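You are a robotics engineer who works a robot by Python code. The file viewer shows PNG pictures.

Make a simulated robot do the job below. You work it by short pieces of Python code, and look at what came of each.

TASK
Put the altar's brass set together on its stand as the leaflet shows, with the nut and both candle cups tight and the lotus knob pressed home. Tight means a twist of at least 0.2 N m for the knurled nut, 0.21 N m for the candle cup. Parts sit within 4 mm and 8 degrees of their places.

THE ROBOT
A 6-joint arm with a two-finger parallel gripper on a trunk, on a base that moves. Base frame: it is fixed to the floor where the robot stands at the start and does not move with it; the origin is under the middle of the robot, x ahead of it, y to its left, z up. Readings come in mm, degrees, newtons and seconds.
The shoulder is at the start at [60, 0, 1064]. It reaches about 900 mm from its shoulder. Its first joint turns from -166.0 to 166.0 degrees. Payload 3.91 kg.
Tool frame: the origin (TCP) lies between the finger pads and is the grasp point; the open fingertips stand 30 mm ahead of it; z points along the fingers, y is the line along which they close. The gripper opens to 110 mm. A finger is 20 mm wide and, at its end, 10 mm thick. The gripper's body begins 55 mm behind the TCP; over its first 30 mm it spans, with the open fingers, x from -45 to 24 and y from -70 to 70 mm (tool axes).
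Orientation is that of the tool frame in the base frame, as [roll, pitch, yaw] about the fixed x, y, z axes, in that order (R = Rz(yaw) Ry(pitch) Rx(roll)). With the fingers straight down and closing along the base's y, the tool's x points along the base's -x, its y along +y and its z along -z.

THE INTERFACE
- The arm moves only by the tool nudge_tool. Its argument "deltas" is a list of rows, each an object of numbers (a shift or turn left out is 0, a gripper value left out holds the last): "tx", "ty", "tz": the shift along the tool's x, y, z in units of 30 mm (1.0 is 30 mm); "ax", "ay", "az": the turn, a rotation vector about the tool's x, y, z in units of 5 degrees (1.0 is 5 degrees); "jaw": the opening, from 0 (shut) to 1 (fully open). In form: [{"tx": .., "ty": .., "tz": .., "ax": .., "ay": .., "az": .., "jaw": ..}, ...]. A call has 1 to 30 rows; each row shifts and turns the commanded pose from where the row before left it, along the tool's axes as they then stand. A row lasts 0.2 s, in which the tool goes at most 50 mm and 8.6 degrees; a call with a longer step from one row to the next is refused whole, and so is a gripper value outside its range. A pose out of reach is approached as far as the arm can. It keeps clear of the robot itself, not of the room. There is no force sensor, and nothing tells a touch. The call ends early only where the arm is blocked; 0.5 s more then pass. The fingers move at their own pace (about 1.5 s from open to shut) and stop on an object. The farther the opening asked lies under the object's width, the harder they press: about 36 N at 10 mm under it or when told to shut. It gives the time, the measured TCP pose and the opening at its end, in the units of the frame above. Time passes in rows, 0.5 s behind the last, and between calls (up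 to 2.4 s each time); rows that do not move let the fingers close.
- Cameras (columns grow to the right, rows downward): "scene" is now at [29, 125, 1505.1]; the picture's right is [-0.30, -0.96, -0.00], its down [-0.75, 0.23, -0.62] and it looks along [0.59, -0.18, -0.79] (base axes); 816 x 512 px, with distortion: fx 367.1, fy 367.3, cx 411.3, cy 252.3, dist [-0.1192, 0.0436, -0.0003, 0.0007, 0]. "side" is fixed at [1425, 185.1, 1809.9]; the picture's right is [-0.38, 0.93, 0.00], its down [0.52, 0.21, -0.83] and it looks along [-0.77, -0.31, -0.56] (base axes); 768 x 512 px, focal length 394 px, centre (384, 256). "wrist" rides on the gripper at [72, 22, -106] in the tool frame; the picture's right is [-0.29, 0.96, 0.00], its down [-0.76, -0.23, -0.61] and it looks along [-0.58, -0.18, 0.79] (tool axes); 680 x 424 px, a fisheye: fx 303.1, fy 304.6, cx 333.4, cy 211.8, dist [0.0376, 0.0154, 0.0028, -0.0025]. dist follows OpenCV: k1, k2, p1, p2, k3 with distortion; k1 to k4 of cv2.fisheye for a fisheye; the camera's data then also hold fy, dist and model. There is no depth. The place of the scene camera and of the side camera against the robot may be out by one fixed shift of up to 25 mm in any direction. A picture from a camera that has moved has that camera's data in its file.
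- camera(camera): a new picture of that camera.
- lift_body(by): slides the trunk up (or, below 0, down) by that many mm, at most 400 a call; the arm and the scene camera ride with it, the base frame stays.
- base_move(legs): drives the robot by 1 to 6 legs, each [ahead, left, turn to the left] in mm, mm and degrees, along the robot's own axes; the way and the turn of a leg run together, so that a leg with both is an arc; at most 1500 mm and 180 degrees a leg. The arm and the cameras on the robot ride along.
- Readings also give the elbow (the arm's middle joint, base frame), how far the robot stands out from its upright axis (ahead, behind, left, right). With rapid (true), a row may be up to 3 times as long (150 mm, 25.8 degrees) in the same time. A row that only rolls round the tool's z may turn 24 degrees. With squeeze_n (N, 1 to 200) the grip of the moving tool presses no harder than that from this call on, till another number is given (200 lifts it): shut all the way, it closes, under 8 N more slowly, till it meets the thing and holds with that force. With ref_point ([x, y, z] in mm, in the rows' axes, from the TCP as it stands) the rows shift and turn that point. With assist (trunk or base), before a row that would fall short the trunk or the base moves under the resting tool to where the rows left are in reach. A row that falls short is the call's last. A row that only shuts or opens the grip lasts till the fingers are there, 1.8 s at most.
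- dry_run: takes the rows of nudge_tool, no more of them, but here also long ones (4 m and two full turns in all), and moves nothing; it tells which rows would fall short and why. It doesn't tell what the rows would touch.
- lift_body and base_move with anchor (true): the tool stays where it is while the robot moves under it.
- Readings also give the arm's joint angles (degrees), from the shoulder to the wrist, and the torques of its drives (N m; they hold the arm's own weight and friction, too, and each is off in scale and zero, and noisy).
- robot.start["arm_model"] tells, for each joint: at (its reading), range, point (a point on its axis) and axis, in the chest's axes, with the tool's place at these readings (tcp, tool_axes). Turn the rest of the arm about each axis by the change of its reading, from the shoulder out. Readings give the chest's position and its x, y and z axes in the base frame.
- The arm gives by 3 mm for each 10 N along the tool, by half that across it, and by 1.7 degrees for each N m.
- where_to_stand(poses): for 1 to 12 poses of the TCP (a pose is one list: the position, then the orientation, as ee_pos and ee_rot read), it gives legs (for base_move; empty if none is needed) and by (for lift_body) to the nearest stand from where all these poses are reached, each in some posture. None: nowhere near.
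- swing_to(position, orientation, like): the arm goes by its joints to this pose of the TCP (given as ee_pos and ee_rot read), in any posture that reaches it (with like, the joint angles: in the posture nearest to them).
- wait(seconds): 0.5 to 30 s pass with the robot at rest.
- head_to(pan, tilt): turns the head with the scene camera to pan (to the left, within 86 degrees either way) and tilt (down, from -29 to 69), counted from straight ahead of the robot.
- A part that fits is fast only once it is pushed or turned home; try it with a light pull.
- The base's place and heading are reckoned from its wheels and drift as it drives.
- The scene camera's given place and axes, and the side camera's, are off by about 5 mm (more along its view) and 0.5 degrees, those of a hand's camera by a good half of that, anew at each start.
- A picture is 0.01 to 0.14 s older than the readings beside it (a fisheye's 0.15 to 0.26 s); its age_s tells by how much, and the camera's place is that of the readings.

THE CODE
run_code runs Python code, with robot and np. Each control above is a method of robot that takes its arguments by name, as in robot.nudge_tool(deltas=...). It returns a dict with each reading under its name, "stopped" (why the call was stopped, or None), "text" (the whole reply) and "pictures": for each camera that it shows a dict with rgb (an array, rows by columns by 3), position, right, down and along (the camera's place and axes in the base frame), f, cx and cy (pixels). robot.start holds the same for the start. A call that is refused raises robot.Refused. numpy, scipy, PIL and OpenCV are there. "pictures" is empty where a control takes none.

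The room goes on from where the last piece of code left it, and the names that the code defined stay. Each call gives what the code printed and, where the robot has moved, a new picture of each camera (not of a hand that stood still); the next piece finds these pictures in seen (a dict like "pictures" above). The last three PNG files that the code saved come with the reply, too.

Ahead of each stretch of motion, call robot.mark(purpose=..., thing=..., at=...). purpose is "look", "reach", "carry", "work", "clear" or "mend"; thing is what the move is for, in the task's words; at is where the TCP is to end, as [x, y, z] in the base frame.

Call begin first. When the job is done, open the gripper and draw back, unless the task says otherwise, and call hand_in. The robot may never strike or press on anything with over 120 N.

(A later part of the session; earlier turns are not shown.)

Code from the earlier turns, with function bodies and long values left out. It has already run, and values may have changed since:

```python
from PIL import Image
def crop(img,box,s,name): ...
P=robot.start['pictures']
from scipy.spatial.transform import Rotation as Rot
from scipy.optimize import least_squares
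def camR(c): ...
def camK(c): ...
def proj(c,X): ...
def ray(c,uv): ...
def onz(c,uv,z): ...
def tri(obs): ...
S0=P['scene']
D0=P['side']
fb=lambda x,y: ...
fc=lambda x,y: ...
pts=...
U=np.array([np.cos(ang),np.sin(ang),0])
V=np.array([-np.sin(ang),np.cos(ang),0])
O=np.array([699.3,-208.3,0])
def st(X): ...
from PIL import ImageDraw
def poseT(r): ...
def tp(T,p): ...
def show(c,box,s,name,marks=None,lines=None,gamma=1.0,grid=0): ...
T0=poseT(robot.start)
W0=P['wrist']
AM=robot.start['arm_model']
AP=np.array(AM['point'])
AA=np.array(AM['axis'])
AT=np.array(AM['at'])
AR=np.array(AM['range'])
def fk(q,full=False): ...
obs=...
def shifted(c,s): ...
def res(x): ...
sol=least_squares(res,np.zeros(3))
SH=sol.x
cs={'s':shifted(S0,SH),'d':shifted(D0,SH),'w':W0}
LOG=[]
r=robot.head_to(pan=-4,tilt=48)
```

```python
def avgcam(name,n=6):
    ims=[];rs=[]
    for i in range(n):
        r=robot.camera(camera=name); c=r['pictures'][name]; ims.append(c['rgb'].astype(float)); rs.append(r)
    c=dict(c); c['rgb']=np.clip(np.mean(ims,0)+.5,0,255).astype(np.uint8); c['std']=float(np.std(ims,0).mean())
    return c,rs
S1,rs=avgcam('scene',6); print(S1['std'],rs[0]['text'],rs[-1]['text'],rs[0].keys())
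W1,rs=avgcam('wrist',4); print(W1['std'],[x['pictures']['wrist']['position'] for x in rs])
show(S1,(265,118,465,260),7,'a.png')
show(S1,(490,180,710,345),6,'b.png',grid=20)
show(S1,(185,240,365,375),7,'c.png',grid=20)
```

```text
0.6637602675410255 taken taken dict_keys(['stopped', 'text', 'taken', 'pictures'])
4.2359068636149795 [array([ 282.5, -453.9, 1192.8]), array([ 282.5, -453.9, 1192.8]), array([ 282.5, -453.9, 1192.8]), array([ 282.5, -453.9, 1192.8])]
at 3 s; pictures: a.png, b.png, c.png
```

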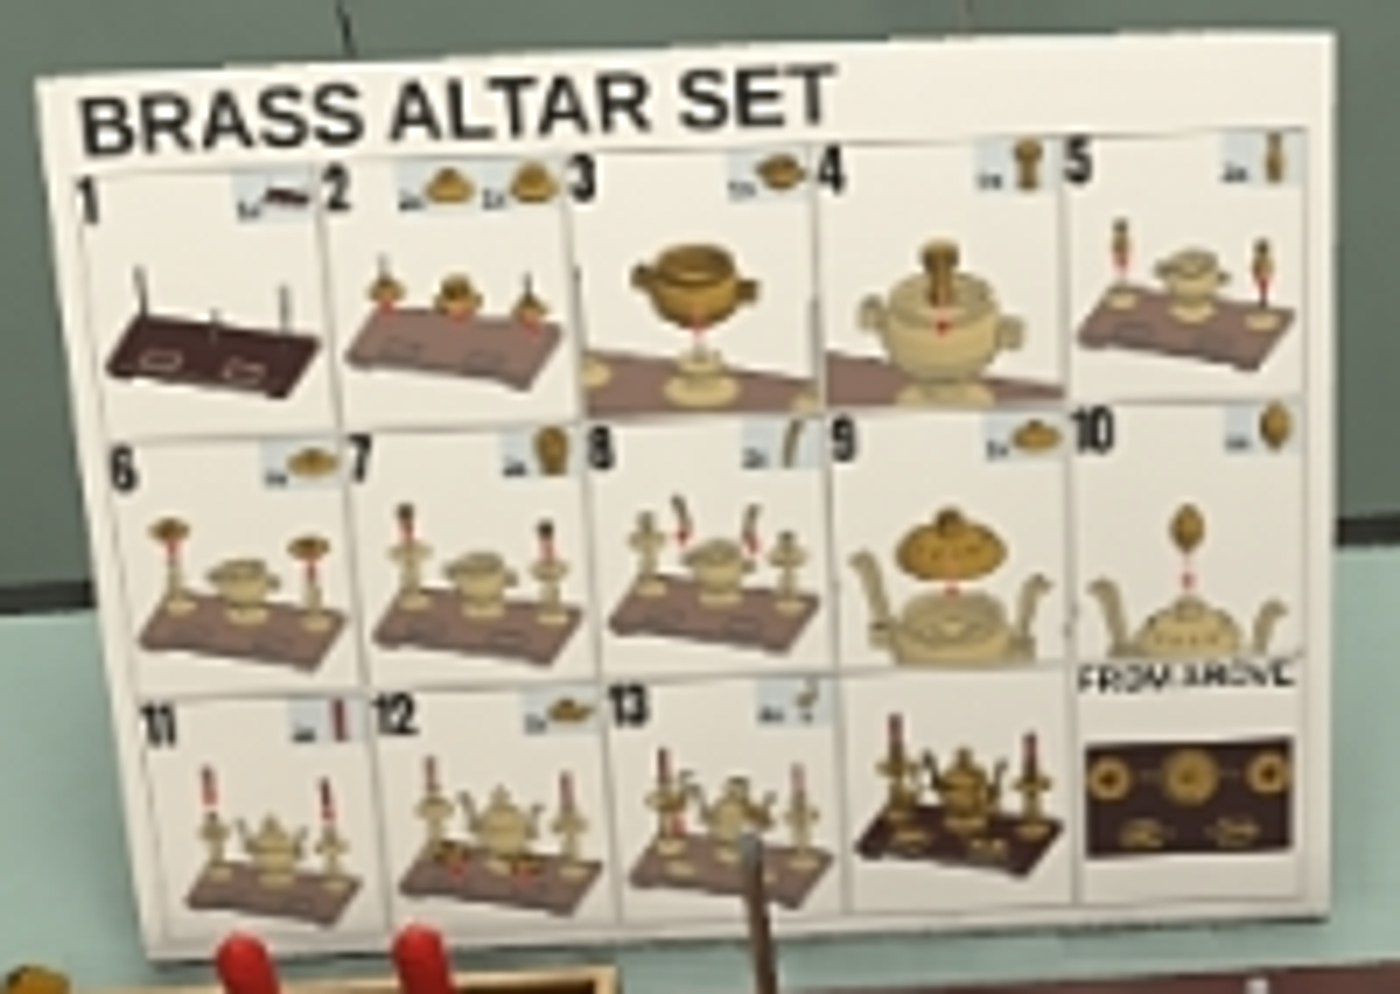

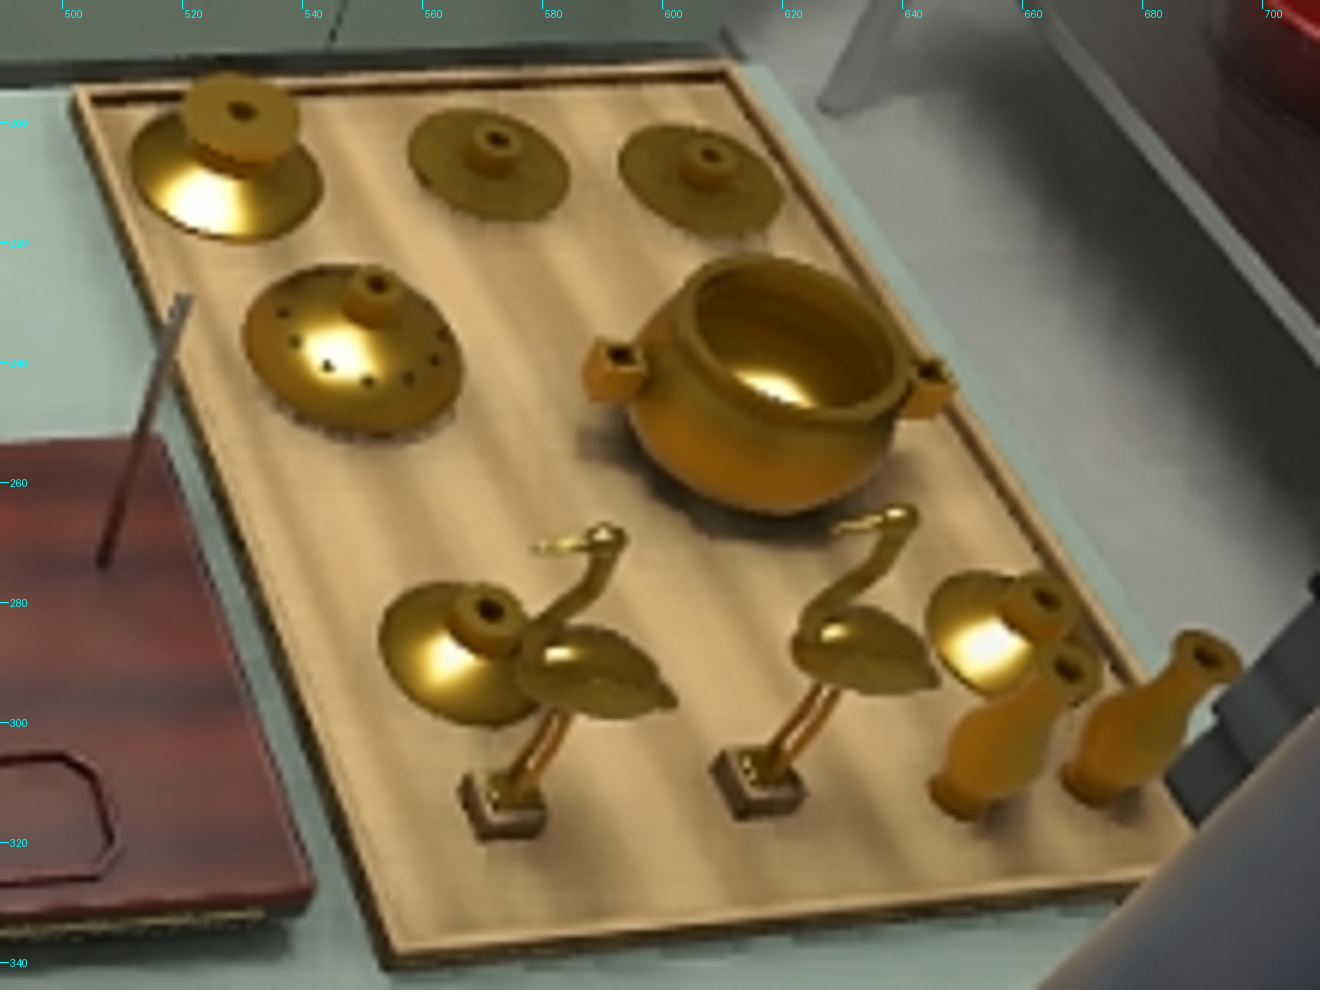

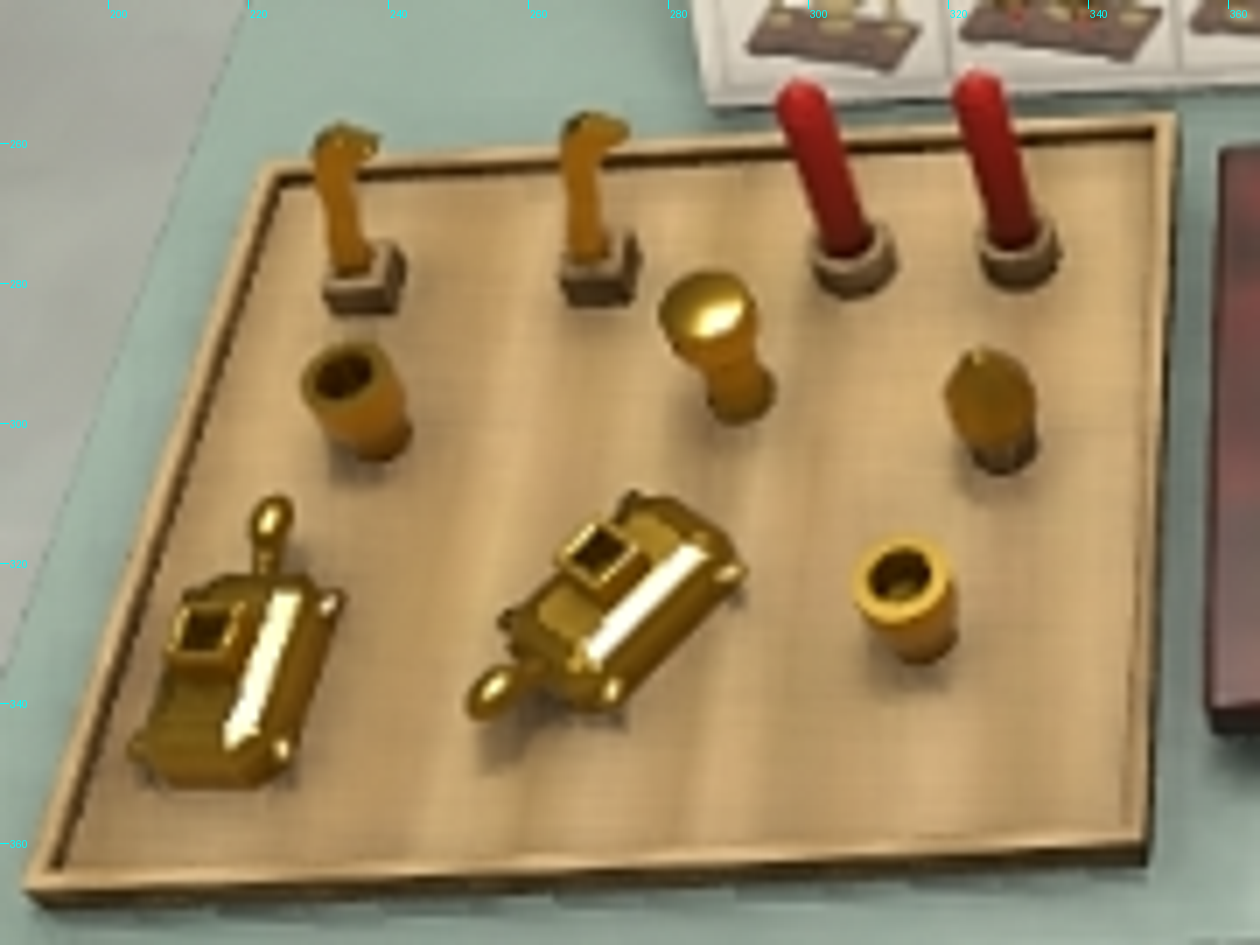

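```python
def cf(x0,y0,s): return lambda x,y:(x0+(x+.5)/s-.5,y0+(y+.5)/s-.5)
sb,sc,db,dc=cf(490,180,6),cf(185,240,7),cf(165,255,7),cf(385,360,7)
pp={'ped':(sb(240,110),db(490,731)),'drip1':(sb(498,139),db(356,617)),'drip2':(sb(711,155),db(275,500)),'lid':(sb(378,284),db(692,548)),'foot1':(sb(489,610),db(965,402)),'foot2':(sb(1047,600),db(715,208)),
'stem2':(sb(1068,665),db(866,124)),'stem1':(sb(1207,657),db(803,86)),'sockL':(sb(619,354),db(673,402)),'sockR':(sb(931,371),db(551,272)),'cr1head':(sb(606,537),db(1092,158)),'cr2head':(sb(897,518),db(957,81)),'bowl':(sb(795,338),db(612,318)),
'cr1body':(sb(590,672),db(1072,258)),'cr2body':(sb(862,650),db(945,180)),'rodRtop':(sb(182,300),db(1073,366)),'rodRbase':(sb(103,565),db(1103,582)),
'cupA':(sc(900,574),dc(447,182)),'cupB':(sc(342,378),dc(764,616)),'nut':(sc(708,310),dc(470,418)),'knob':(sc(977,358),dc(315,243)),'candle2':(sc(978,85),dc(204,300)),'candle1':(sc(803,93),dc(328,390)),
't1':(sc(599,552),dc(629,335)),'t2':(sc(204,630),dc(930,470)),'t1head':(sc(492,692),dc(737,330)),'t2head':(sc(271,518),dc(856,578)),'h1tip':(sc(620,130),dc(462,517)),'h2tip':(sc(370,145),dc(675,662)),'h1base':(sc(590,255),dc(513,662)),'h2base':(sc(352,265),dc(718,812))}
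S1s=shifted(S1,SH); D0s=shifted(D0,SH)
PX={}
for k,(a,b) in pp.items():
    X,e=tri([(S1s,a),(D0s,b)]); PX[k]=X; print(k,X,st(X),e)
W1,rs=avgcam('wrist',4); print(W1['std'],[x['pictures']['wrist']['rgb'].mean() for x in rs],[x['pictures']['wrist']['age_s'] for x in rs])
show(W1,(220,90,520,280),4.5,'a.png',marks=proj(W1,[PX[k] for k in('foot1','foot2','stem1','stem2','cr2body')]),grid=20)
im=Image.fromarray(W1['rgb']).crop((555,185,680,385)).rotate(180).resize((750,1200),Image.BICUBIC); im.save('b.png')
```

```text
ped [ 837.5 -532.7  874. ] [ 231.7 -265.8  874. ] [4.2, 4.2]
drip1 [ 794.5 -649.9  855.5] [ 227.1 -390.6  855.5] [3.3, 3.3]
drip2 [ 749.7 -738.9  855.6] [ 211.9 -489.   855.6] [3.7, 3.7]
lid [ 718.1 -516.8  879.2] [ 113.2 -287.6  879.2] [3.1, 3.1]
foot1 [ 571.7 -464.9  864.2] [ -42.  -283.5  864.2] [3.0, 3.0]
foot2 [ 491.8 -671.4  865.8] [ -54.2 -504.5  865.8] [4.1, 4.1]
stem2 [ 449.  -597.1  915.5] [-117.9 -447.1  915.5] [2.2, 2.2]
stem1 [ 432.2 -648.5  914.9] [-118.  -501.2  914.9] [2.8, 2.8]
sockL [ 645.2 -580.1  885.2] [  63.5 -370.4  885.2] [3.7, 3.7]
sockR [ 589.4 -696.6  886.5] [  46.4 -498.4  886.5] [4.9, 4.9]
cr1head [ 515.8 -412.9  992. ] [-111.3 -251.3  992. ] [2.0, 2.0]
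cr2head [ 486.6 -506.1  992.3] [-110.3 -349.   992.3] [2.7, 2.7]
bowl [ 616.1 -637.2  899. ] [  53.5 -433.6  899. ] [1.8, 1.8]
cr1body [ 509.8 -435.1  919.3] [-110.1 -274.3  919.3] [2.0, 2.0]
cr2body [ 480.2 -527.7  920.5] [-109.7 -371.5  920.5] [1.8, 1.8]
rodRtop [ 649.7 -346.1  992.1] [  -4.6 -146.4  992.1] [1.1, 1.1]
rodRbase [ 647.2 -345.3  858. ] [  -7.3 -146.4  858. ] [1.9, 1.9]
cupA [679.   80.3 864.5] [-108.4  268.2  864.5] [1.1, 1.1]
cupB [812.4 229.4 860.4] [-27.7 451.3 860.4] [1.7, 1.7]
nut [785.6 115.7 874. ] [-18.1 334.8 874. ] [1.3, 1.3]
knob [736.1  41.9 876.5] [-42.3 249.3 876.5] [1.7, 1.7]
candle2 [805.1  18.2 916.8] [ 30.6 248.1 916.8] [2.2, 2.2]
candle1 [822.6  69.8 915.7] [ 31.3 302.6 915.7] [1.6, 1.6]
t1 [719.4 162.  861.6] [-95.3 358.4 861.6] [0.7, 0.7]
t2 [733.9 275.4 861.4] [-116.6  470.7  861.4] [0.5, 0.5]
t1head [692.2 200.2 849.5] [-133.   386.3  849.5] [0.6, 0.6]
t2head [777.4 258.1 847.9] [-69.8 467.7 847.9] [1.4, 1.4]
h1tip [842.5 126.1 901.5] [ 32.9 362.3 901.5] [2.7, 2.7]
h2tip [866.  202.9 901. ] [ 31.5 442.6 901. ] [1.7, 1.7]
h1base [850.7 152.  841.4] [ 32.6 389.5 841.4] [2.5, 2.5]
h2base [875.5 228.1 841.5] [ 32.7 469.5 841.5] [2.5, 2.5]
3.7041476119891854 [np.float64(92.41746785978542), np.float64(91.45165441176471), np.float64(84.0226299482057), np.float64(85.4700853218646)] [0.183, 0.183, 0.183, 0.183]
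at 3 s; pictures: a.png, b.png
```

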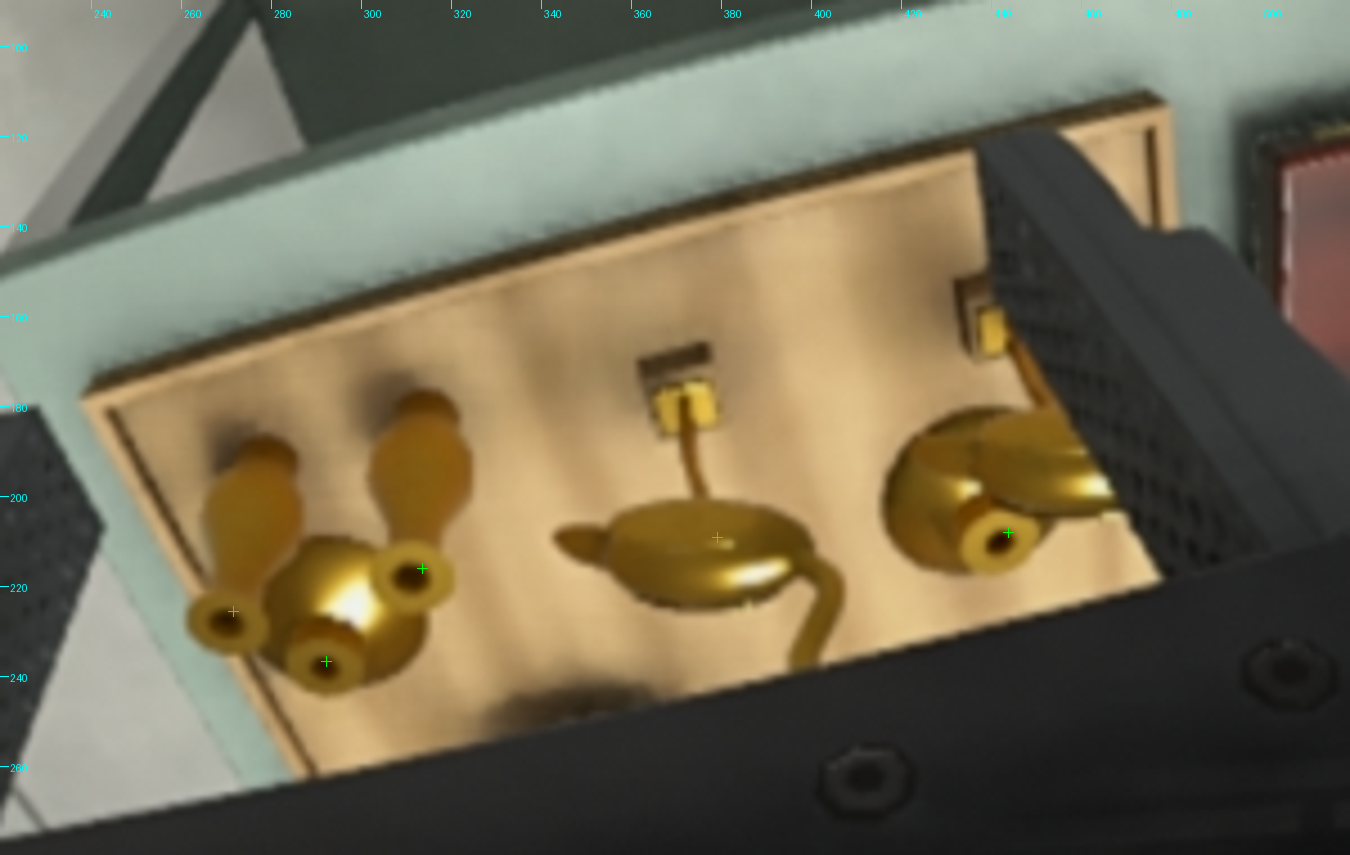

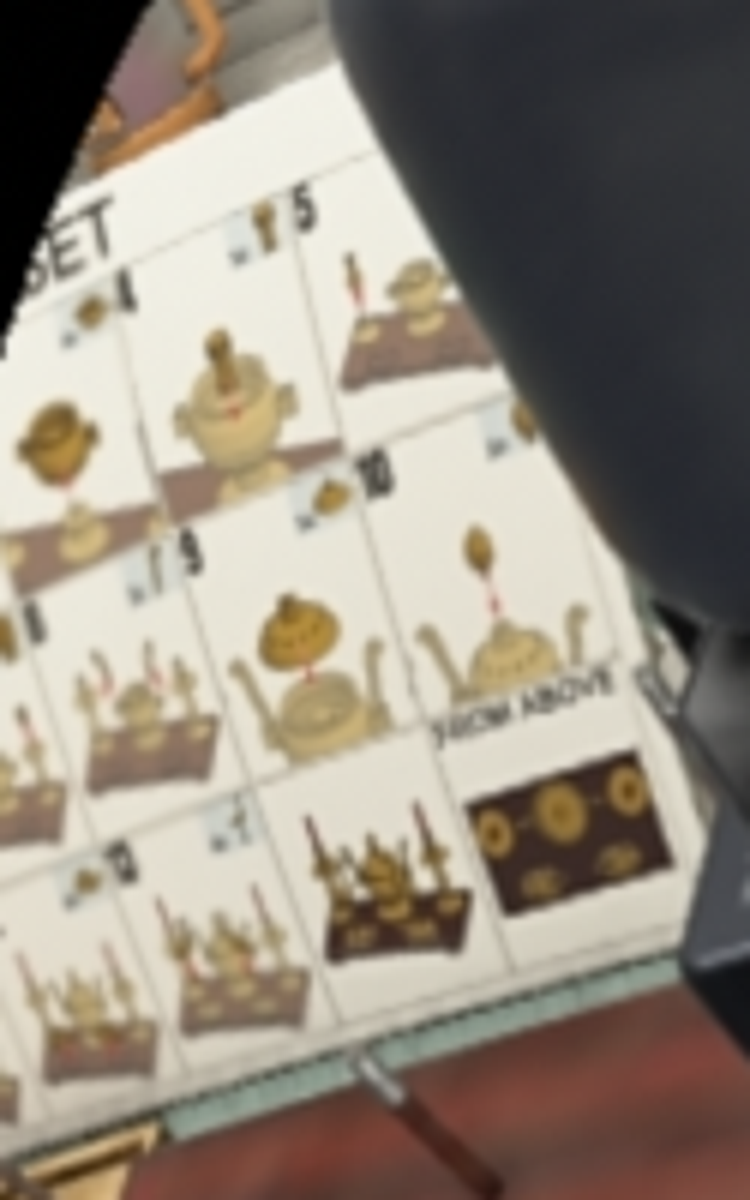

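```python
from scipy.spatial.transform import Slerp
Zv=np.array([0,0,1.])
def ws(u,v,z): return O+U*u+V*v+Zv*z
def hdir(a): a=np.radians(a); return U*np.cos(a)+V*np.sin(a)
def Rhand(cam_az,tilt):
    # cam_az: azimuth (stand frame) of the tool's +x (camera side); tilt>0: wrist leans away from the camera side (camera on top)
    h=hdir(cam_az); t=np.radians(tilt)
    x=np.cos(t)*h+np.sin(t)*Zv; z=np.sin(t)*h-np.cos(t)*Zv
    return np.c_[x,np.cross(z,x),z]
def mk(R,p,g=(0,0,0)):
    T=np.eye(4);T[:3,:3]=R;T[:3,3]=np.array(p,float)-R@np.array(g,float);return T
LAST=r
def chestT(r):
    C=np.eye(4); u,s,vt=np.linalg.svd(np.array(r['chest axes']).T); C[:3,:3]=u@vt; C[:3,3]=r['chest position']; return C
IDX=[0,1,3,4,5,6]
def ik(T,q0=None,lim=True):
    C=chestT(LAST); Tc=np.linalg.inv(C)@T
    q0=np.array(LAST['joint angles'] if q0 is None else q0,float)
    def f(x):
        q=np.zeros(7);q[IDX]=x;M=fk(q)
        return np.r_[M[:3,3]-Tc[:3,3],300*Rot.from_matrix(M[:3,:3].T@Tc[:3,:3]).as_rotvec()]
    lo,hi=(AR[IDX,0],AR[IDX,1]) if lim else (np.array([-400,-400,-9,-400,-400,-999]),np.array([400,400,400,400,400,999]))
    s=least_squares(f,np.clip(q0[IDX],lo+.01,hi-.01),bounds=(lo,hi)); q=np.zeros(7);q[IDX]=s.x
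    return q,round(float(np.linalg.norm(s.fun)),1)
print(st(LAST['chest position']))
for nm,p,az,t in [('foot1',PX['foot1'],180,27),('foot1hi',PX['foot1']+[0,0,100],180,27),('rodR',ws(-6,-146,883),180,27),('rodRhi',ws(-6,-146,1040),180,27),('rodL',ws(-6,143,883),180,27),('rodLhi',ws(-6,143,1040),180,27),
   ('rodRhi',ws(-6,-146,1040),225,27),('rodRhi',ws(-6,-146,1040),240,27),('rodLhi',ws(-6,143,1040),240,27),('rodLhi',ws(-6,143,1040),270,27),('foot1',PX['foot1'],225,27),
   ('foot2',PX['foot2'],180,27),('foot2',PX['foot2'],200,27),('foot2',PX['foot2'],225,27),('ped',PX['ped'],165,-15),('ped',PX['ped'],165,-20),('drip1',PX['drip1'],153,-28),('drip2',PX['drip2'],147,-38)]:
    print(nm,az,t,*ik(mk(Rhand(az,t),p,(0,0,20)),lim=False))
d=robot.dry_run(deltas=[{'tx':1,'az':1}]); print(d)
```

```text
[-528.7  -42.1 1063. ]
foot1 180 27 [ 24.9  62.    0.   58.5 -10.9  84.5 -21.1] 0.0
foot1hi 180 27 [ 24.9  53.4   0.   55.9 -10.9  95.5 -23.2] 0.0
rodR 180 27 [10.8 59.2  0.  60.4 -4.7 87.1 -9.1] 0.0
rodRhi 180 27 [ 10.8  47.8   0.   52.5  -4.9 106.3 -10.7] 0.0
rodL 180 27 [-17.7  62.    0.   54.6   8.1  89.3  16.1] 0.0
rodLhi 180 27 [-17.7  51.3   0.   46.2   8.5 108.1  18.9] 0.0
rodRhi 225 27 [  3.8  41.5   0.   63.3 -19.9  93.6 -46.5] 0.0
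rodRhi 240 27 [  2.1  38.2   0.   68.8 -23.6  86.8 -57.6] 0.0
rodLhi 240 27 [-27.6  49.    0.   50.3 -14.3 103.6 -32.6] 0.0
rodLhi 270 27 [-31.4  42.8   0.   61.1 -22.7  91.  -55.6] 0.0
foot1 225 27 [ 19.1  55.1   0.   73.  -26.3  66.9 -50.1] 0.0
foot2 180 27 [ 42.2  85.8   0.    8.3 -18.4 106.  -43.8] 0.0
foot2 200 27 [ 40.3  76.7   0.   27.2 -23.1  90.4 -57.2] 0.0
foot2 225 27 [ 39.1  68.3   0.   44.8 -28.3  72.3 -73.7] 0.0
ped 165 -15 [18.3 77.7  0.  20.6  0.9 66.7 -3.2] 0.0
ped 165 -20 [18.4 73.3  0.  30.7  1.3 56.  -3.6] 0.0
drip1 153 -28 [26.9 79.5  0.  23.6 -0.3 49.   0.5] 0.0
drip2 147 -38 [33.7 82.3  0.  21.3  0.4 38.4 -0.6] 0.0
{'stopped': None, 'text': 'every row is in reach', 'every row is in reach': '', 'pictures': {}}
at 3 s; pictures: scene, wrist, side
```

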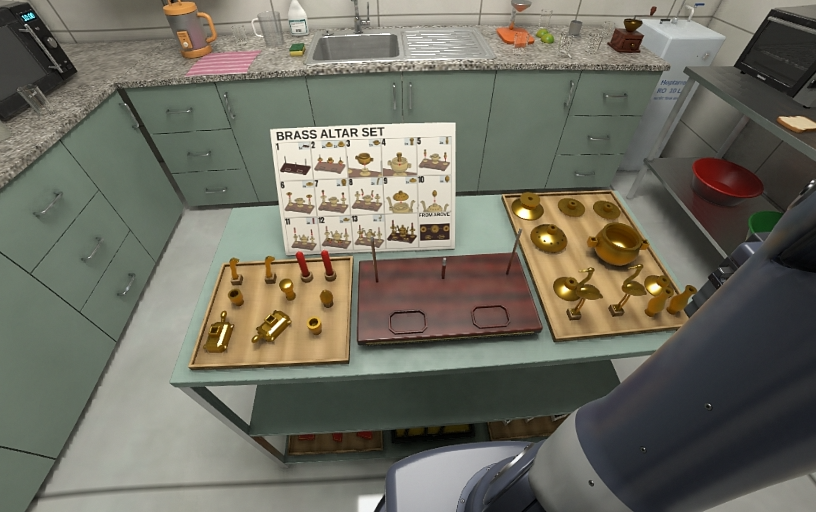

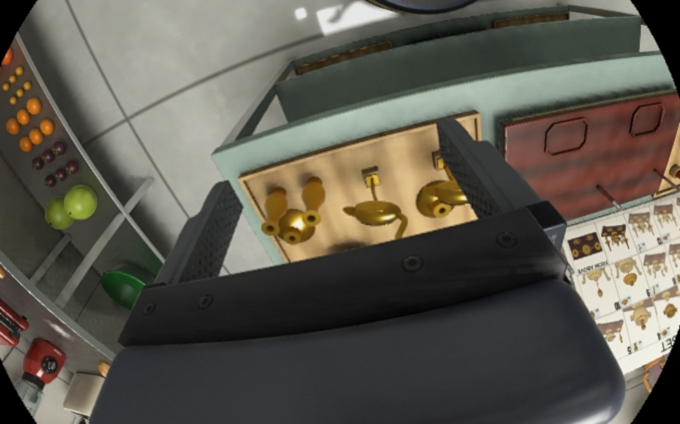

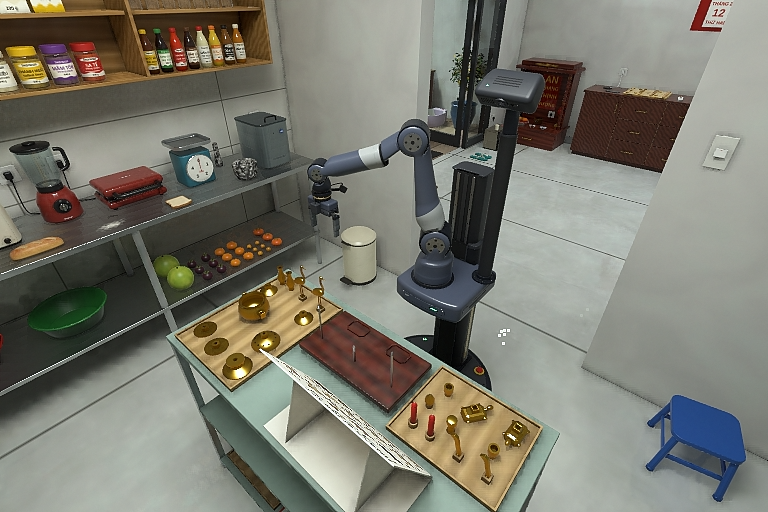

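```python
def box_pts(x0,x1,y0,y1,z0,z1,s=6):
    ax=[np.linspace(a,b,max(2,int(np.ceil((b-a)/s))+1)) for a,b in((x0,x1),(y0,y1),(z0,z1))]
    G=np.stack(np.meshgrid(*ax,indexing='ij'),-1).reshape(-1,3)
    m=np.zeros(len(G),bool)
    for i,(a,b) in enumerate(((x0,x1),(y0,y1),(z0,z1))): m|=np.isclose(G[:,i],a)|np.isclose(G[:,i],b)
    return G[m]
def cyl_pts(c,r,z0,z1,n=24,s=6):
    a=np.linspace(0,2*np.pi,n,endpoint=False)
    return np.array([[c[0]+r*np.cos(t),c[1]+r*np.sin(t),z] for t in a for z in np.linspace(z0,z1,max(2,int((z1-z0)/s)+1))])
rng=np.random.default_rng(0); sp=rng.normal(size=(300,3)); sp/=np.linalg.norm(sp,axis=1)[:,None]
BODY=np.r_[box_pts(-25,24,-70,70,-85,-55),box_pts(-28,28,-68,68,-115,-85),box_pts(-45,-24,-22,22,-100,-55),cyl_pts((0,0),42,-205,-115),sp*55+[0,0,-205]]
CAMP=np.r_[sp*24+[82,25,-120],box_pts(35,75,5,35,-145,-120)]
def finger_pts(w):
    f=np.r_[box_pts(-10,10,w/2,w/2+10,5,30,4),box_pts(-10,10,w/2,w/2+16,-55,5,5)]
    return np.r_[f,f*[1,-1,1]]
def d_cyl(Pw,c,r,z0,z1):
    dr=np.hypot(Pw[:,0]-c[0],Pw[:,1]-c[1])-r; dz=np.maximum(z0-Pw[:,2],Pw[:,2]-z1)
    return np.where((dr>0)|(dz>0),np.hypot(np.maximum(dr,0),np.maximum(dz,0)),np.maximum(dr,dz))
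def d_cap(Pw,a,b,r):
    ab=b-a; t=np.clip((Pw-a)@ab/(ab@ab),0,1); return np.linalg.norm(Pw-a-t[:,None]*ab,axis=1)-r
def d_box(Pw,c,R,h):
    q=np.abs((Pw-c)@R)-h; return np.linalg.norm(np.maximum(q,0),axis=1)+np.minimum(q.max(1),0)
RS=np.c_[U,V,Zv]
lb=[onz(S1s,p,822) for p in((286,254.5),(455,249))]; print([st(x) for x in lb])
lt=[tri([(S1s,cf(265,118,7)(36,78)),(D0s,fc(820,757))])[0],tri([(S1s,cf(265,118,7)(1336,30)),(D0s,fc(348,348))])[0]]; print([st(x) for x in lt])
LEAF=np.array([lt[0],lt[1],lb[1],lb[0]])
e1=(lt[0]-lt[1]+lb[0]-lb[1]);e1/=np.linalg.norm(e1);e2=(lt[0]+lt[1]-lb[0]-lb[1]);hl=np.linalg.norm(e2)/4;e2-=e1*(e1@e2);e2/=np.linalg.norm(e2)
OB={'leaf':[('box',LEAF.mean(0),np.c_[e1,e2,np.cross(e1,e2)],np.array([213,hl,3]))],
'table':[('box',ws(50,0,723),RS,np.array([260,580,100.]))],'stand':[('box',ws(-47,-2,836),RS,np.array([103,188,16.]))],
'rodR':[('cyl',ws(-6,-146,0),4,850,995)],'rodL':[('cyl',ws(-6,143,0),4,850,995)],'rodC':[('cyl',ws(-6,-2,0),4,850,920)]}
def C(k,r,z0,z1): return ('cyl',PX[k],r,z0,z1)
for k in('foot1','foot2'): OB[k]=[C(k,33,823,832),C(k,24,823,841),C(k,16,823,848),C(k,11,823,864)]
for k in('stem1','stem2'): OB[k]=[C(k,16,823,880),C(k,12,823,916)]
for k in('drip1','drip2'): OB[k]=[C(k,38,823,838),C(k,11,823,854)]
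OB['ped']=[C('ped',45,823,835),C('ped',33,823,850),C('ped',26,823,874)]; OB['lid']=[C('lid',49,823,845),C('lid',33,823,860),C('lid',11,823,879)]
OB['bowl']=[C('bowl',56,823,885),C('bowl',47,823,900),C('sockL',13,865,887),C('sockR',13,865,887)]
for i in'12':
    b=PX['cr'+i+'body'];h=PX['cr'+i+'head']
    OB['crane'+i]=[('cap',b+V*14,b-V*24,15),('cap',b+V*27,h,6),('cap',h,h+V*22-Zv*8,7),('cyl',b,13,823,910)]
for k in('cupA','cupB'): OB[k]=[C(k,14,823,863)]
OB['nut']=[C('nut',15,823,877)];OB['knob']=[C('knob',13,823,877)]
for k in('candle1','candle2'): OB[k]=[C(k,8,823,920),C(k,13,823,838)]
for i in'12':
    OB['h'+i]=[('cap',PX['h'+i+'base'],PX['h'+i+'tip']+V*14,7),('cap',PX['h'+i+'tip'],PX['h'+i+'tip']+V*14,7),C('h'+i+'base',15,823,840)]
    OB['t'+i]=[C('t'+i,42,823,850),C('t'+i,13,823,863),C('t'+i+'head',10,823,856)]
def dist(Pw,ob):
    return min({'cyl':d_cyl,'cap':d_cap,'box':d_box}[o[0]](Pw,*o[1:]).min() for o in ob)
def clear(Ts,w,skip=(),held=None,thr=25):
    out={}
    if not isinstance(Ts,list): Ts=[Ts]
    wl=np.broadcast_to(w,len(Ts))
    for i,T in enumerate(Ts):
        parts={'fing':finger_pts(wl[i]),'body':BODY,'cam':CAMP}
        if held is not None: parts['held']=held
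        for pn,pt in parts.items():
            Pw=tp(T,pt)
            for k,ob in OB.items():
                if k in skip or (pn,k) in skip: continue
                d=dist(Pw,ob)
                if d<thr and d<out.get((pn,k),(1e9,))[0]: out[(pn,k)]=(round(float(d),1),i)
    return out
def trap(t,T,ramp):
    a=min(ramp,T/2); t=np.clip(t,0,T); v=1/(T-a)
    return np.where(t<a,.5*v*t*t/a,np.where(t>T-a,1-.5*v*(T-t)**2/a,v*(t-a/2)))
def plan(Ts,segs,g=(0,0,0),sub=1):
    # segs: (point, R or None, speed mm/row, overlap rows[, rotvec deg]); the point is that of g (tool frame)
    g=np.array(g,float); p=tp(Ts,g)[0]; R=Ts[:3,:3]; items=[]; t=0; pp_,RR=p.copy(),R.copy()
    for s in segs:
        q,Rn,v,ov=s[:4]; q=pp_ if q is None else np.array(q,float); Rn=RR if Rn is None else Rn
        w=Rot.from_matrix(Rn@RR.T).as_rotvec()
        if len(s)>4 and s[4]=='long': w=w-2*np.pi*w/np.linalg.norm(w)
        base=max(np.linalg.norm(q-pp_)/v,np.degrees(np.linalg.norm(w))/8.0,.3); ramp=min(2.5,max(base,1.0)); T=max(base+ramp,2*ramp)
        t0=max(0,t-ov); items.append((t0,T,ramp,q-pp_,w)); t=max(t,t0+T); pp_,RR=q,Rn
    N=int(np.ceil(t-1e-6))
    while True:
        out=[]
        for tt in np.linspace(0,t,N*sub+1)[1:]:
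            q=p.copy();Rq=R.copy()
            for t0,T,ramp,dp,w in items:
                s=float(trap(tt-t0,T,ramp)); q=q+dp*s; Rq=Rot.from_rotvec(w*s).as_matrix()@Rq
            out.append(mk(Rq,q,g))
        rr=torows(Ts,out[sub-1::sub])
        if all(np.hypot(np.hypot(x['tx'],x['ty']),x['tz'])*30<49 and np.linalg.norm([x['ax'],x['ay'],x['az']])*5<8.5 for x in rr): return out
        N+=1
def torows(Ts,out):
    rows=[];A=Ts
    for B in out:
        t=A[:3,:3].T@(B[:3,3]-A[:3,3])/30; a=np.degrees(Rot.from_matrix(A[:3,:3].T@B[:3,:3]).as_rotvec())/5
        rows.append(dict(zip(('tx','ty','tz','ax','ay','az'),[round(float(x),5) for x in np.r_[t,a]]))); A=B
    return rows
def dense(Ts,out,k=2):
    L=[];A=Ts
    for B in out:
        w=Rot.from_matrix(B[:3,:3]@A[:3,:3].T).as_rotvec()
        for s in np.linspace(0,1,k+1)[1:]: L.append(mk(Rot.from_rotvec(w*s).as_matrix()@A[:3,:3],A[:3,3]*(1-s)+B[:3,3]*s))
        A=B
    return L
def joints(out):
    q=np.array(LAST['joint angles']);Q=[]
    for T in out: q,e=ik(T,q,lim=False); Q.append(q)
    Q=np.array(Q); return 'qmin',Q.min(0),'qmax',Q.max(0),'end',Q[-1],'step',np.abs(np.diff(np.r_[[LAST['joint angles']],Q],axis=0)).max(0)
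TC=poseT(LAST)
G20=(0,0,20)
print(clear(mk(Rhand(180,27),PX['foot1']-[0,0,7],G20),45))
print(clear(mk(Rhand(190,27),PX['foot1']-[0,0,7],G20),45))
for az in(195,210,225): print(az,clear(mk(Rhand(az,27),PX['foot2']-[0,0,7],G20),45))
print(clear(mk(Rhand(180,27),ws(-6,-146,883),G20),21))
out=plan(TC,[(PX['foot1']+U*25+Zv*190,Rhand(180,27),45,0),(PX['foot1']+Zv*65,None,35,3.5)],G20)
print(len(out),clear(dense(TC,out),np.linspace(110,45,2*len(out))),joints(out))
```

```text
[array([113.5, 370.3, 822. ]), array([105.2, -47.8, 822. ])]
[array([ 259.7,  366.2, 1082.9]), array([ 253. ,  -50.2, 1085.4])]
{('fing', 'table'): (20.8, 0), ('fing', 'foot1'): (2.8, 0)}
{('fing', 'table'): (20.8, 0), ('fing', 'foot1'): (2.8, 0)}
195 {('fing', 'table'): (22.3, 0), ('fing', 'foot2'): (4.3, 0), ('body', 'bowl'): (7.0, 0)}
210 {('fing', 'table'): (22.3, 0), ('fing', 'foot2'): (4.3, 0), ('fing', 'stem1'): (24.2, 0), ('body', 'bowl'): (9.2, 0)}
225 {('fing', 'table'): (22.3, 0), ('fing', 'foot2'): (4.3, 0), ('fing', 'stem1'): (16.9, 0), ('body', 'stem2'): (23.4, 0), ('body', 'bowl'): (7.4, 0)}
{('fing', 'stand'): (17.6, 0), ('fing', 'rodR'): (6.5, 0), ('body', 'rodR'): (8.7, 0)}
11 {} ('qmin', array([ 24.5,  20.2,   0. ,  51.2, -10.9,  74.1, -56. ]), 'qmax', array([ 56.2,  56.1,   0. ,  86.1,  -0.7, 101.8, -22.4]), 'end', array([ 24.9,  56.1,   0. ,  57.4, -10.9,  91.4, -22.4]), 'step', array([6.9, 7.1, 0. , 8.5, 2.8, 6.7, 7.4]))
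at 3 s; pictures: none, as the robot has not moved
```

```python
JAW=110.
VIEWS=[]
def snap(tag,n=3):
    c,_=avgcam('wrist',n); c['T']=poseT(LAST); c['Tcmd']=TC.copy(); c['tag']=tag; c['w']=LAST['width']; c['q']=LAST['joint angles']; VIEWS.append(c); return c
def err():
    M=poseT(LAST); return (RS.T@(M[:3,3]-TC[:3,3])).round(2).tolist(), np.degrees(RS.T@Rot.from_matrix(M[:3,:3]@TC[:3,:3].T).as_rotvec()).round(2).tolist()
def go(out,jaw=None,jspan=None,tag=None,extra=(),**kw):
    global TC,LAST,JAW
    rows=torows(TC,out)
    if jaw is not None:
        a,b=jspan if jspan else (0,len(rows))
        for i,x in enumerate(rows):
            if i>=a: x['jaw']=float(np.clip((JAW+(jaw-JAW)*min(1,(i+1-a)/(b-a)))/110,0,1))
    rows+=list(extra)
    r=robot.nudge_tool(deltas=rows,**kw)
    for x in rows:
        if 'jaw' in x: JAW=x['jaw']*110
    if len(out): TC=out[-1].copy()
    LAST=r; LOG.append((TC.copy(),{k:v for k,v in r.items() if k!='pictures'}))
    print('t',r['time_s'],'stopped',r['stopped'],'w',r['width'],'err',err(),'q',r['joint angles'],'tq',r['joint torques'],'chest',r['chest position'])
    if r['stopped']: print(r['text'])
    if tag: return snap(tag)
W1['T']=poseT(LAST);W1['Tcmd']=TC.copy();W1['tag']='start';W1['w']=110;VIEWS.append(W1)
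print(robot.dry_run(deltas=torows(TC,out))['text'])
robot.mark(purpose='reach',thing='candlestick foot',at=mk(Rhand(180,27),PX['foot1']-[0,0,7],G20)[:3,3].tolist())
c=go(out,jaw=48,tag='foot1_pre'); print(LAST['text'])
show(c,None,2,'a.png',marks=proj(c,[PX['foot1'],PX['rodRtop'],PX['rodRbase']]),grid=50)
```

```text
every row is in reach
t 6.0 stopped None w 47.6 err ([0.6, 0.56, -3.43], [-0.09, -0.1, -0.05]) q [25.0, 55.9, 0.0, 58.2, -10.9, 90.8, -22.3] tq [0.46, -21.28, 0.09, -6.18, -0.03, 0.48, 0.08] chest [185.9, -85.9, 1063.0]
time_s: 6.0
ee_pos: [581.1, -467.4, 943.6]
ee_rot: [-179.9, -26.9, 161.9]
width: 47.6
joint angles: [25.0, 55.9, 0.0, 58.2, -10.9, 90.8, -22.3]
joint torques: [0.46, -21.28, 0.09, -6.18, -0.03, 0.48, 0.08]
elbow: [452.2, -295.2, 1291.7]
joints allow a turn about the tool's z of: [190.0, -150.0]
trunk travel left (down, up): [-504.0, 86.0]
robot x, y, heading: [186.2, -85.6, -17.9]
stands out: [648.0, 296.0, 296.0, 301.0]
chest position: [185.9, -85.9, 1063.0]
chest axes: [[0.953, -0.3031, -0.001], [0.3031, 0.953, 0.0002], [0.0009, -0.0005, 1.0]]
head pan, tilt: [-4.0, 48.0]
at 6 s; pictures: scene, wrist, side, a.png
```

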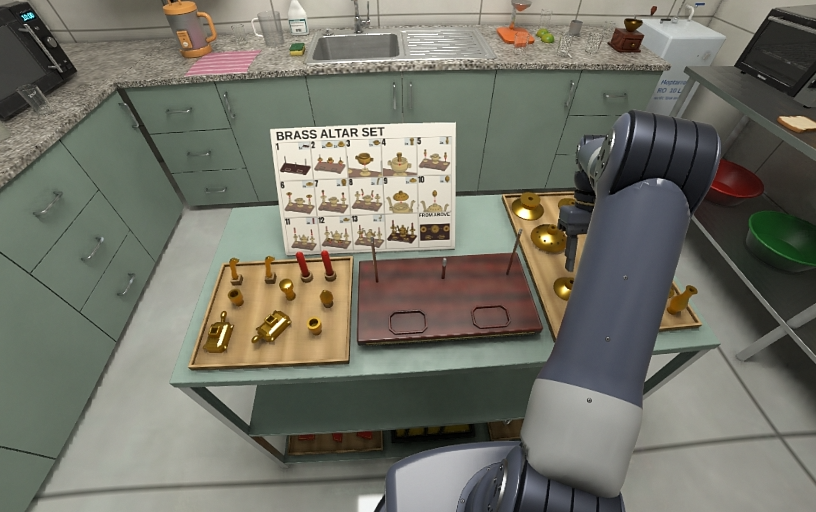

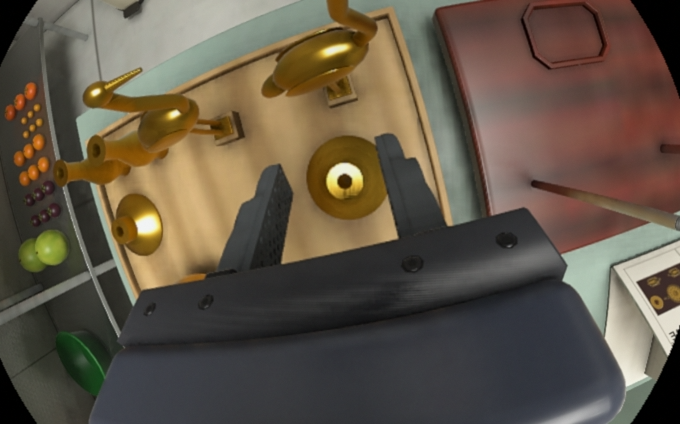

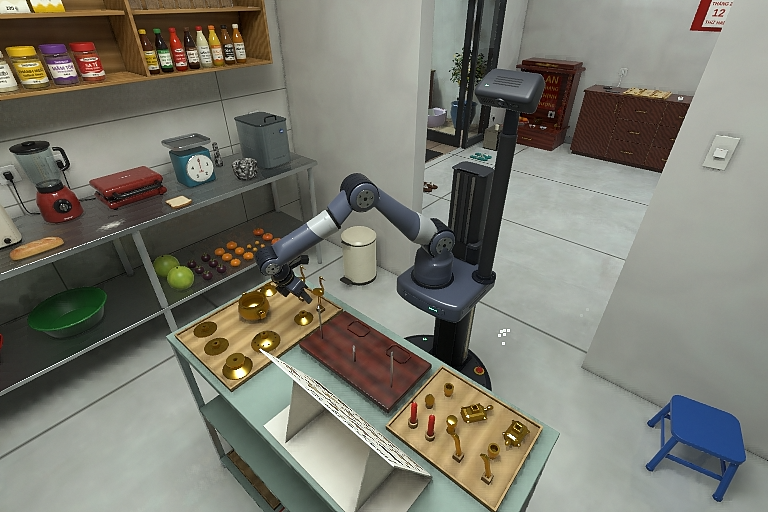

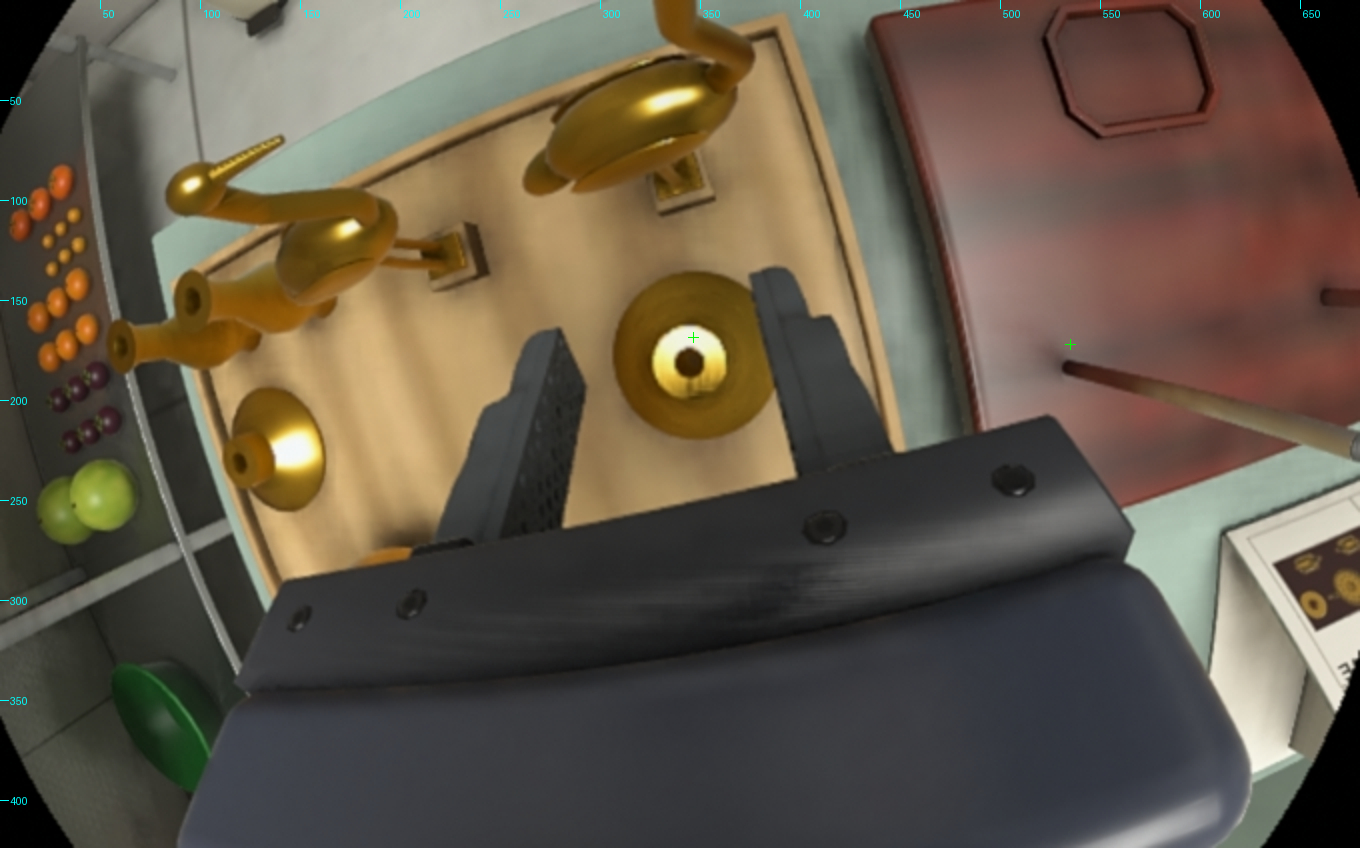

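```python
from scipy.ndimage import map_coordinates, gaussian_filter
def ring(Cn,r,n=64,R=None):
    a=np.linspace(0,2*np.pi,n+1); E=np.eye(3) if R is None else R
    return np.array(Cn)+r*(np.cos(a)[:,None]*E[:,0]+np.sin(a)[:,None]*E[:,1])
def edges(c,Cn,r,win=3,n=72,R=None,sig=0.6,pol=0):
    img=np.sqrt(c['rgb'].astype(float)+4)
    if sig: img=gaussian_filter(img,(sig,sig,0))
    p=proj(c,ring(Cn,r,n,R))[:-1]; t=np.roll(p,-1,0)-np.roll(p,1,0); nn=np.c_[t[:,1],-t[:,0]]; nn/=np.linalg.norm(nn,axis=1)[:,None]
    if np.mean(np.sum(nn*(p-p.mean(0)),1))<0: nn=-nn
    s=np.arange(-win,win+.01,.1); Q=p[:,None,:]+nn[:,None,:]*s[None,:,None]
    def smp(Q): return np.stack([map_coordinates(img[:,:,k],[Q[...,1],Q[...,0]],order=3,mode='nearest') for k in range(3)],-1)
    D=smp(Q+.5*nn[:,None,:])-smp(Q-.5*nn[:,None,:]); Gm=np.linalg.norm(D,axis=2)
    if pol: Gm=Gm*(np.sign(D.sum(2))==pol)
    i=Gm.argmax(1); ok=(i>0)&(i<len(s)-1); st_=Gm[np.arange(n),i]
    return Q[np.arange(n),i],st_*ok
def fitc(c,Cn,r,win=3,arc=None,fixr=False,R=None,pol=0,it=3,n=72,minst=0.15,mask=None):
    # circle in the plane through Cn (normal: R[:,2] or vertical); arc: image directions (deg, 0=right, 90=down) to use
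    Cn=np.array(Cn,float); E=np.eye(3) if R is None else R
    for k in range(it):
        e,w=edges(c,Cn,r,win if k==0 else min(win,1.8),n,R,pol=pol); m=w>minst
        if arc is not None:
            d=e-proj(c,Cn); a=np.degrees(np.arctan2(d[:,1],d[:,0])); mm=np.zeros(n,bool)
            for a0,a1 in arc: mm|=((a-a0)%360)<=((a1-a0)%360)
            m&=mm
        if mask is not None: m&=mask(e)
        d=ray(c,e[m]); X=c['position']+d*(((Cn-c['position'])@E[:,2])/(d@E[:,2]))[:,None]; Y=(X-Cn)@E[:,:2]
        f=lambda x:np.hypot(Y[:,0]-x[0],Y[:,1]-x[1])-(r if fixr else x[2])
        s=least_squares(f,[0,0,r],loss='cauchy',f_scale=.15); Cn=Cn+E[:,:2]@s.x[:2]; r=r if fixr else s.x[2]
    return dict(C=Cn,r=r,uv=proj(c,Cn)[0],mad=float(np.median(np.abs(s.fun))),n=int(m.sum()),e=e[m],line=proj(c,ring(Cn,r,64,R)))
def pf(f,name=''): print(name,'uv',f['uv'].round(2).tolist(),'st',st(f['C']).round(2).tolist(),'r %.2f mad %.2f n %d'%(f['r'],f['mad'],f['n']))
c=VIEWS[1]
wa=cf(220,90,4.5)
M={'foot1':(wa(999,541),(344.3,181.3)),'foot2':(wa(326,665),(119.8,231.5)),'stem2':(wa(410,576),(96,150)),'stem1':(wa(226,621),(60.5,173))}
for k,(a,b) in M.items():
    X,e=tri([(W1,a),(c,b)]); print(k,st(X),e,st(X)-st(PX[k]))
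X=tri([(W1,M['foot1'][0]),(c,M['foot1'][1])])[0]
f1=fitc(c,X,12);pf(f1);f2=fitc(c,X,4.7);pf(f2);f3=fitc(c,X-[0,0,32],31,win=5,arc=[(45,320)]);pf(f3)
show(c,(295,125,405,230),10,'a.png',lines=[f1['line'],f2['line'],f3['line']],grid=10)
show(c,(40,110,200,270),7,'b.png',grid=10)
show(c,(500,130,680,350),5,'c.png',grid=20)
```

```text
foot1 [ -34.1 -286.7  858.6] [1.2, 1.2] [ 8.  -3.2 -5.6]
foot2 [ -45.8 -509.5  859. ] [1.2, 1.2] [ 8.4 -4.9 -6.8]
stem2 [-110.7 -453.8  908.6] [0.7, 0.7] [ 7.2 -6.7 -6.8]
stem1 [-109.7 -508.6  908.3] [0.8, 0.8] [ 8.3 -7.4 -6.6]
 uv [344.08, 180.73] st [-33.99, -287.88, 858.62] r 13.29 mad 0.08 n 71
 uv [344.33, 181.17] st [-33.64, -287.78, 858.62] r 5.11 mad 0.07 n 72
 uv [347.47, 177.79] st [-33.38, -288.39, 826.62] r 34.54 mad 0.08 n 53
at 6 s; pictures: a.png, b.png, c.png
```

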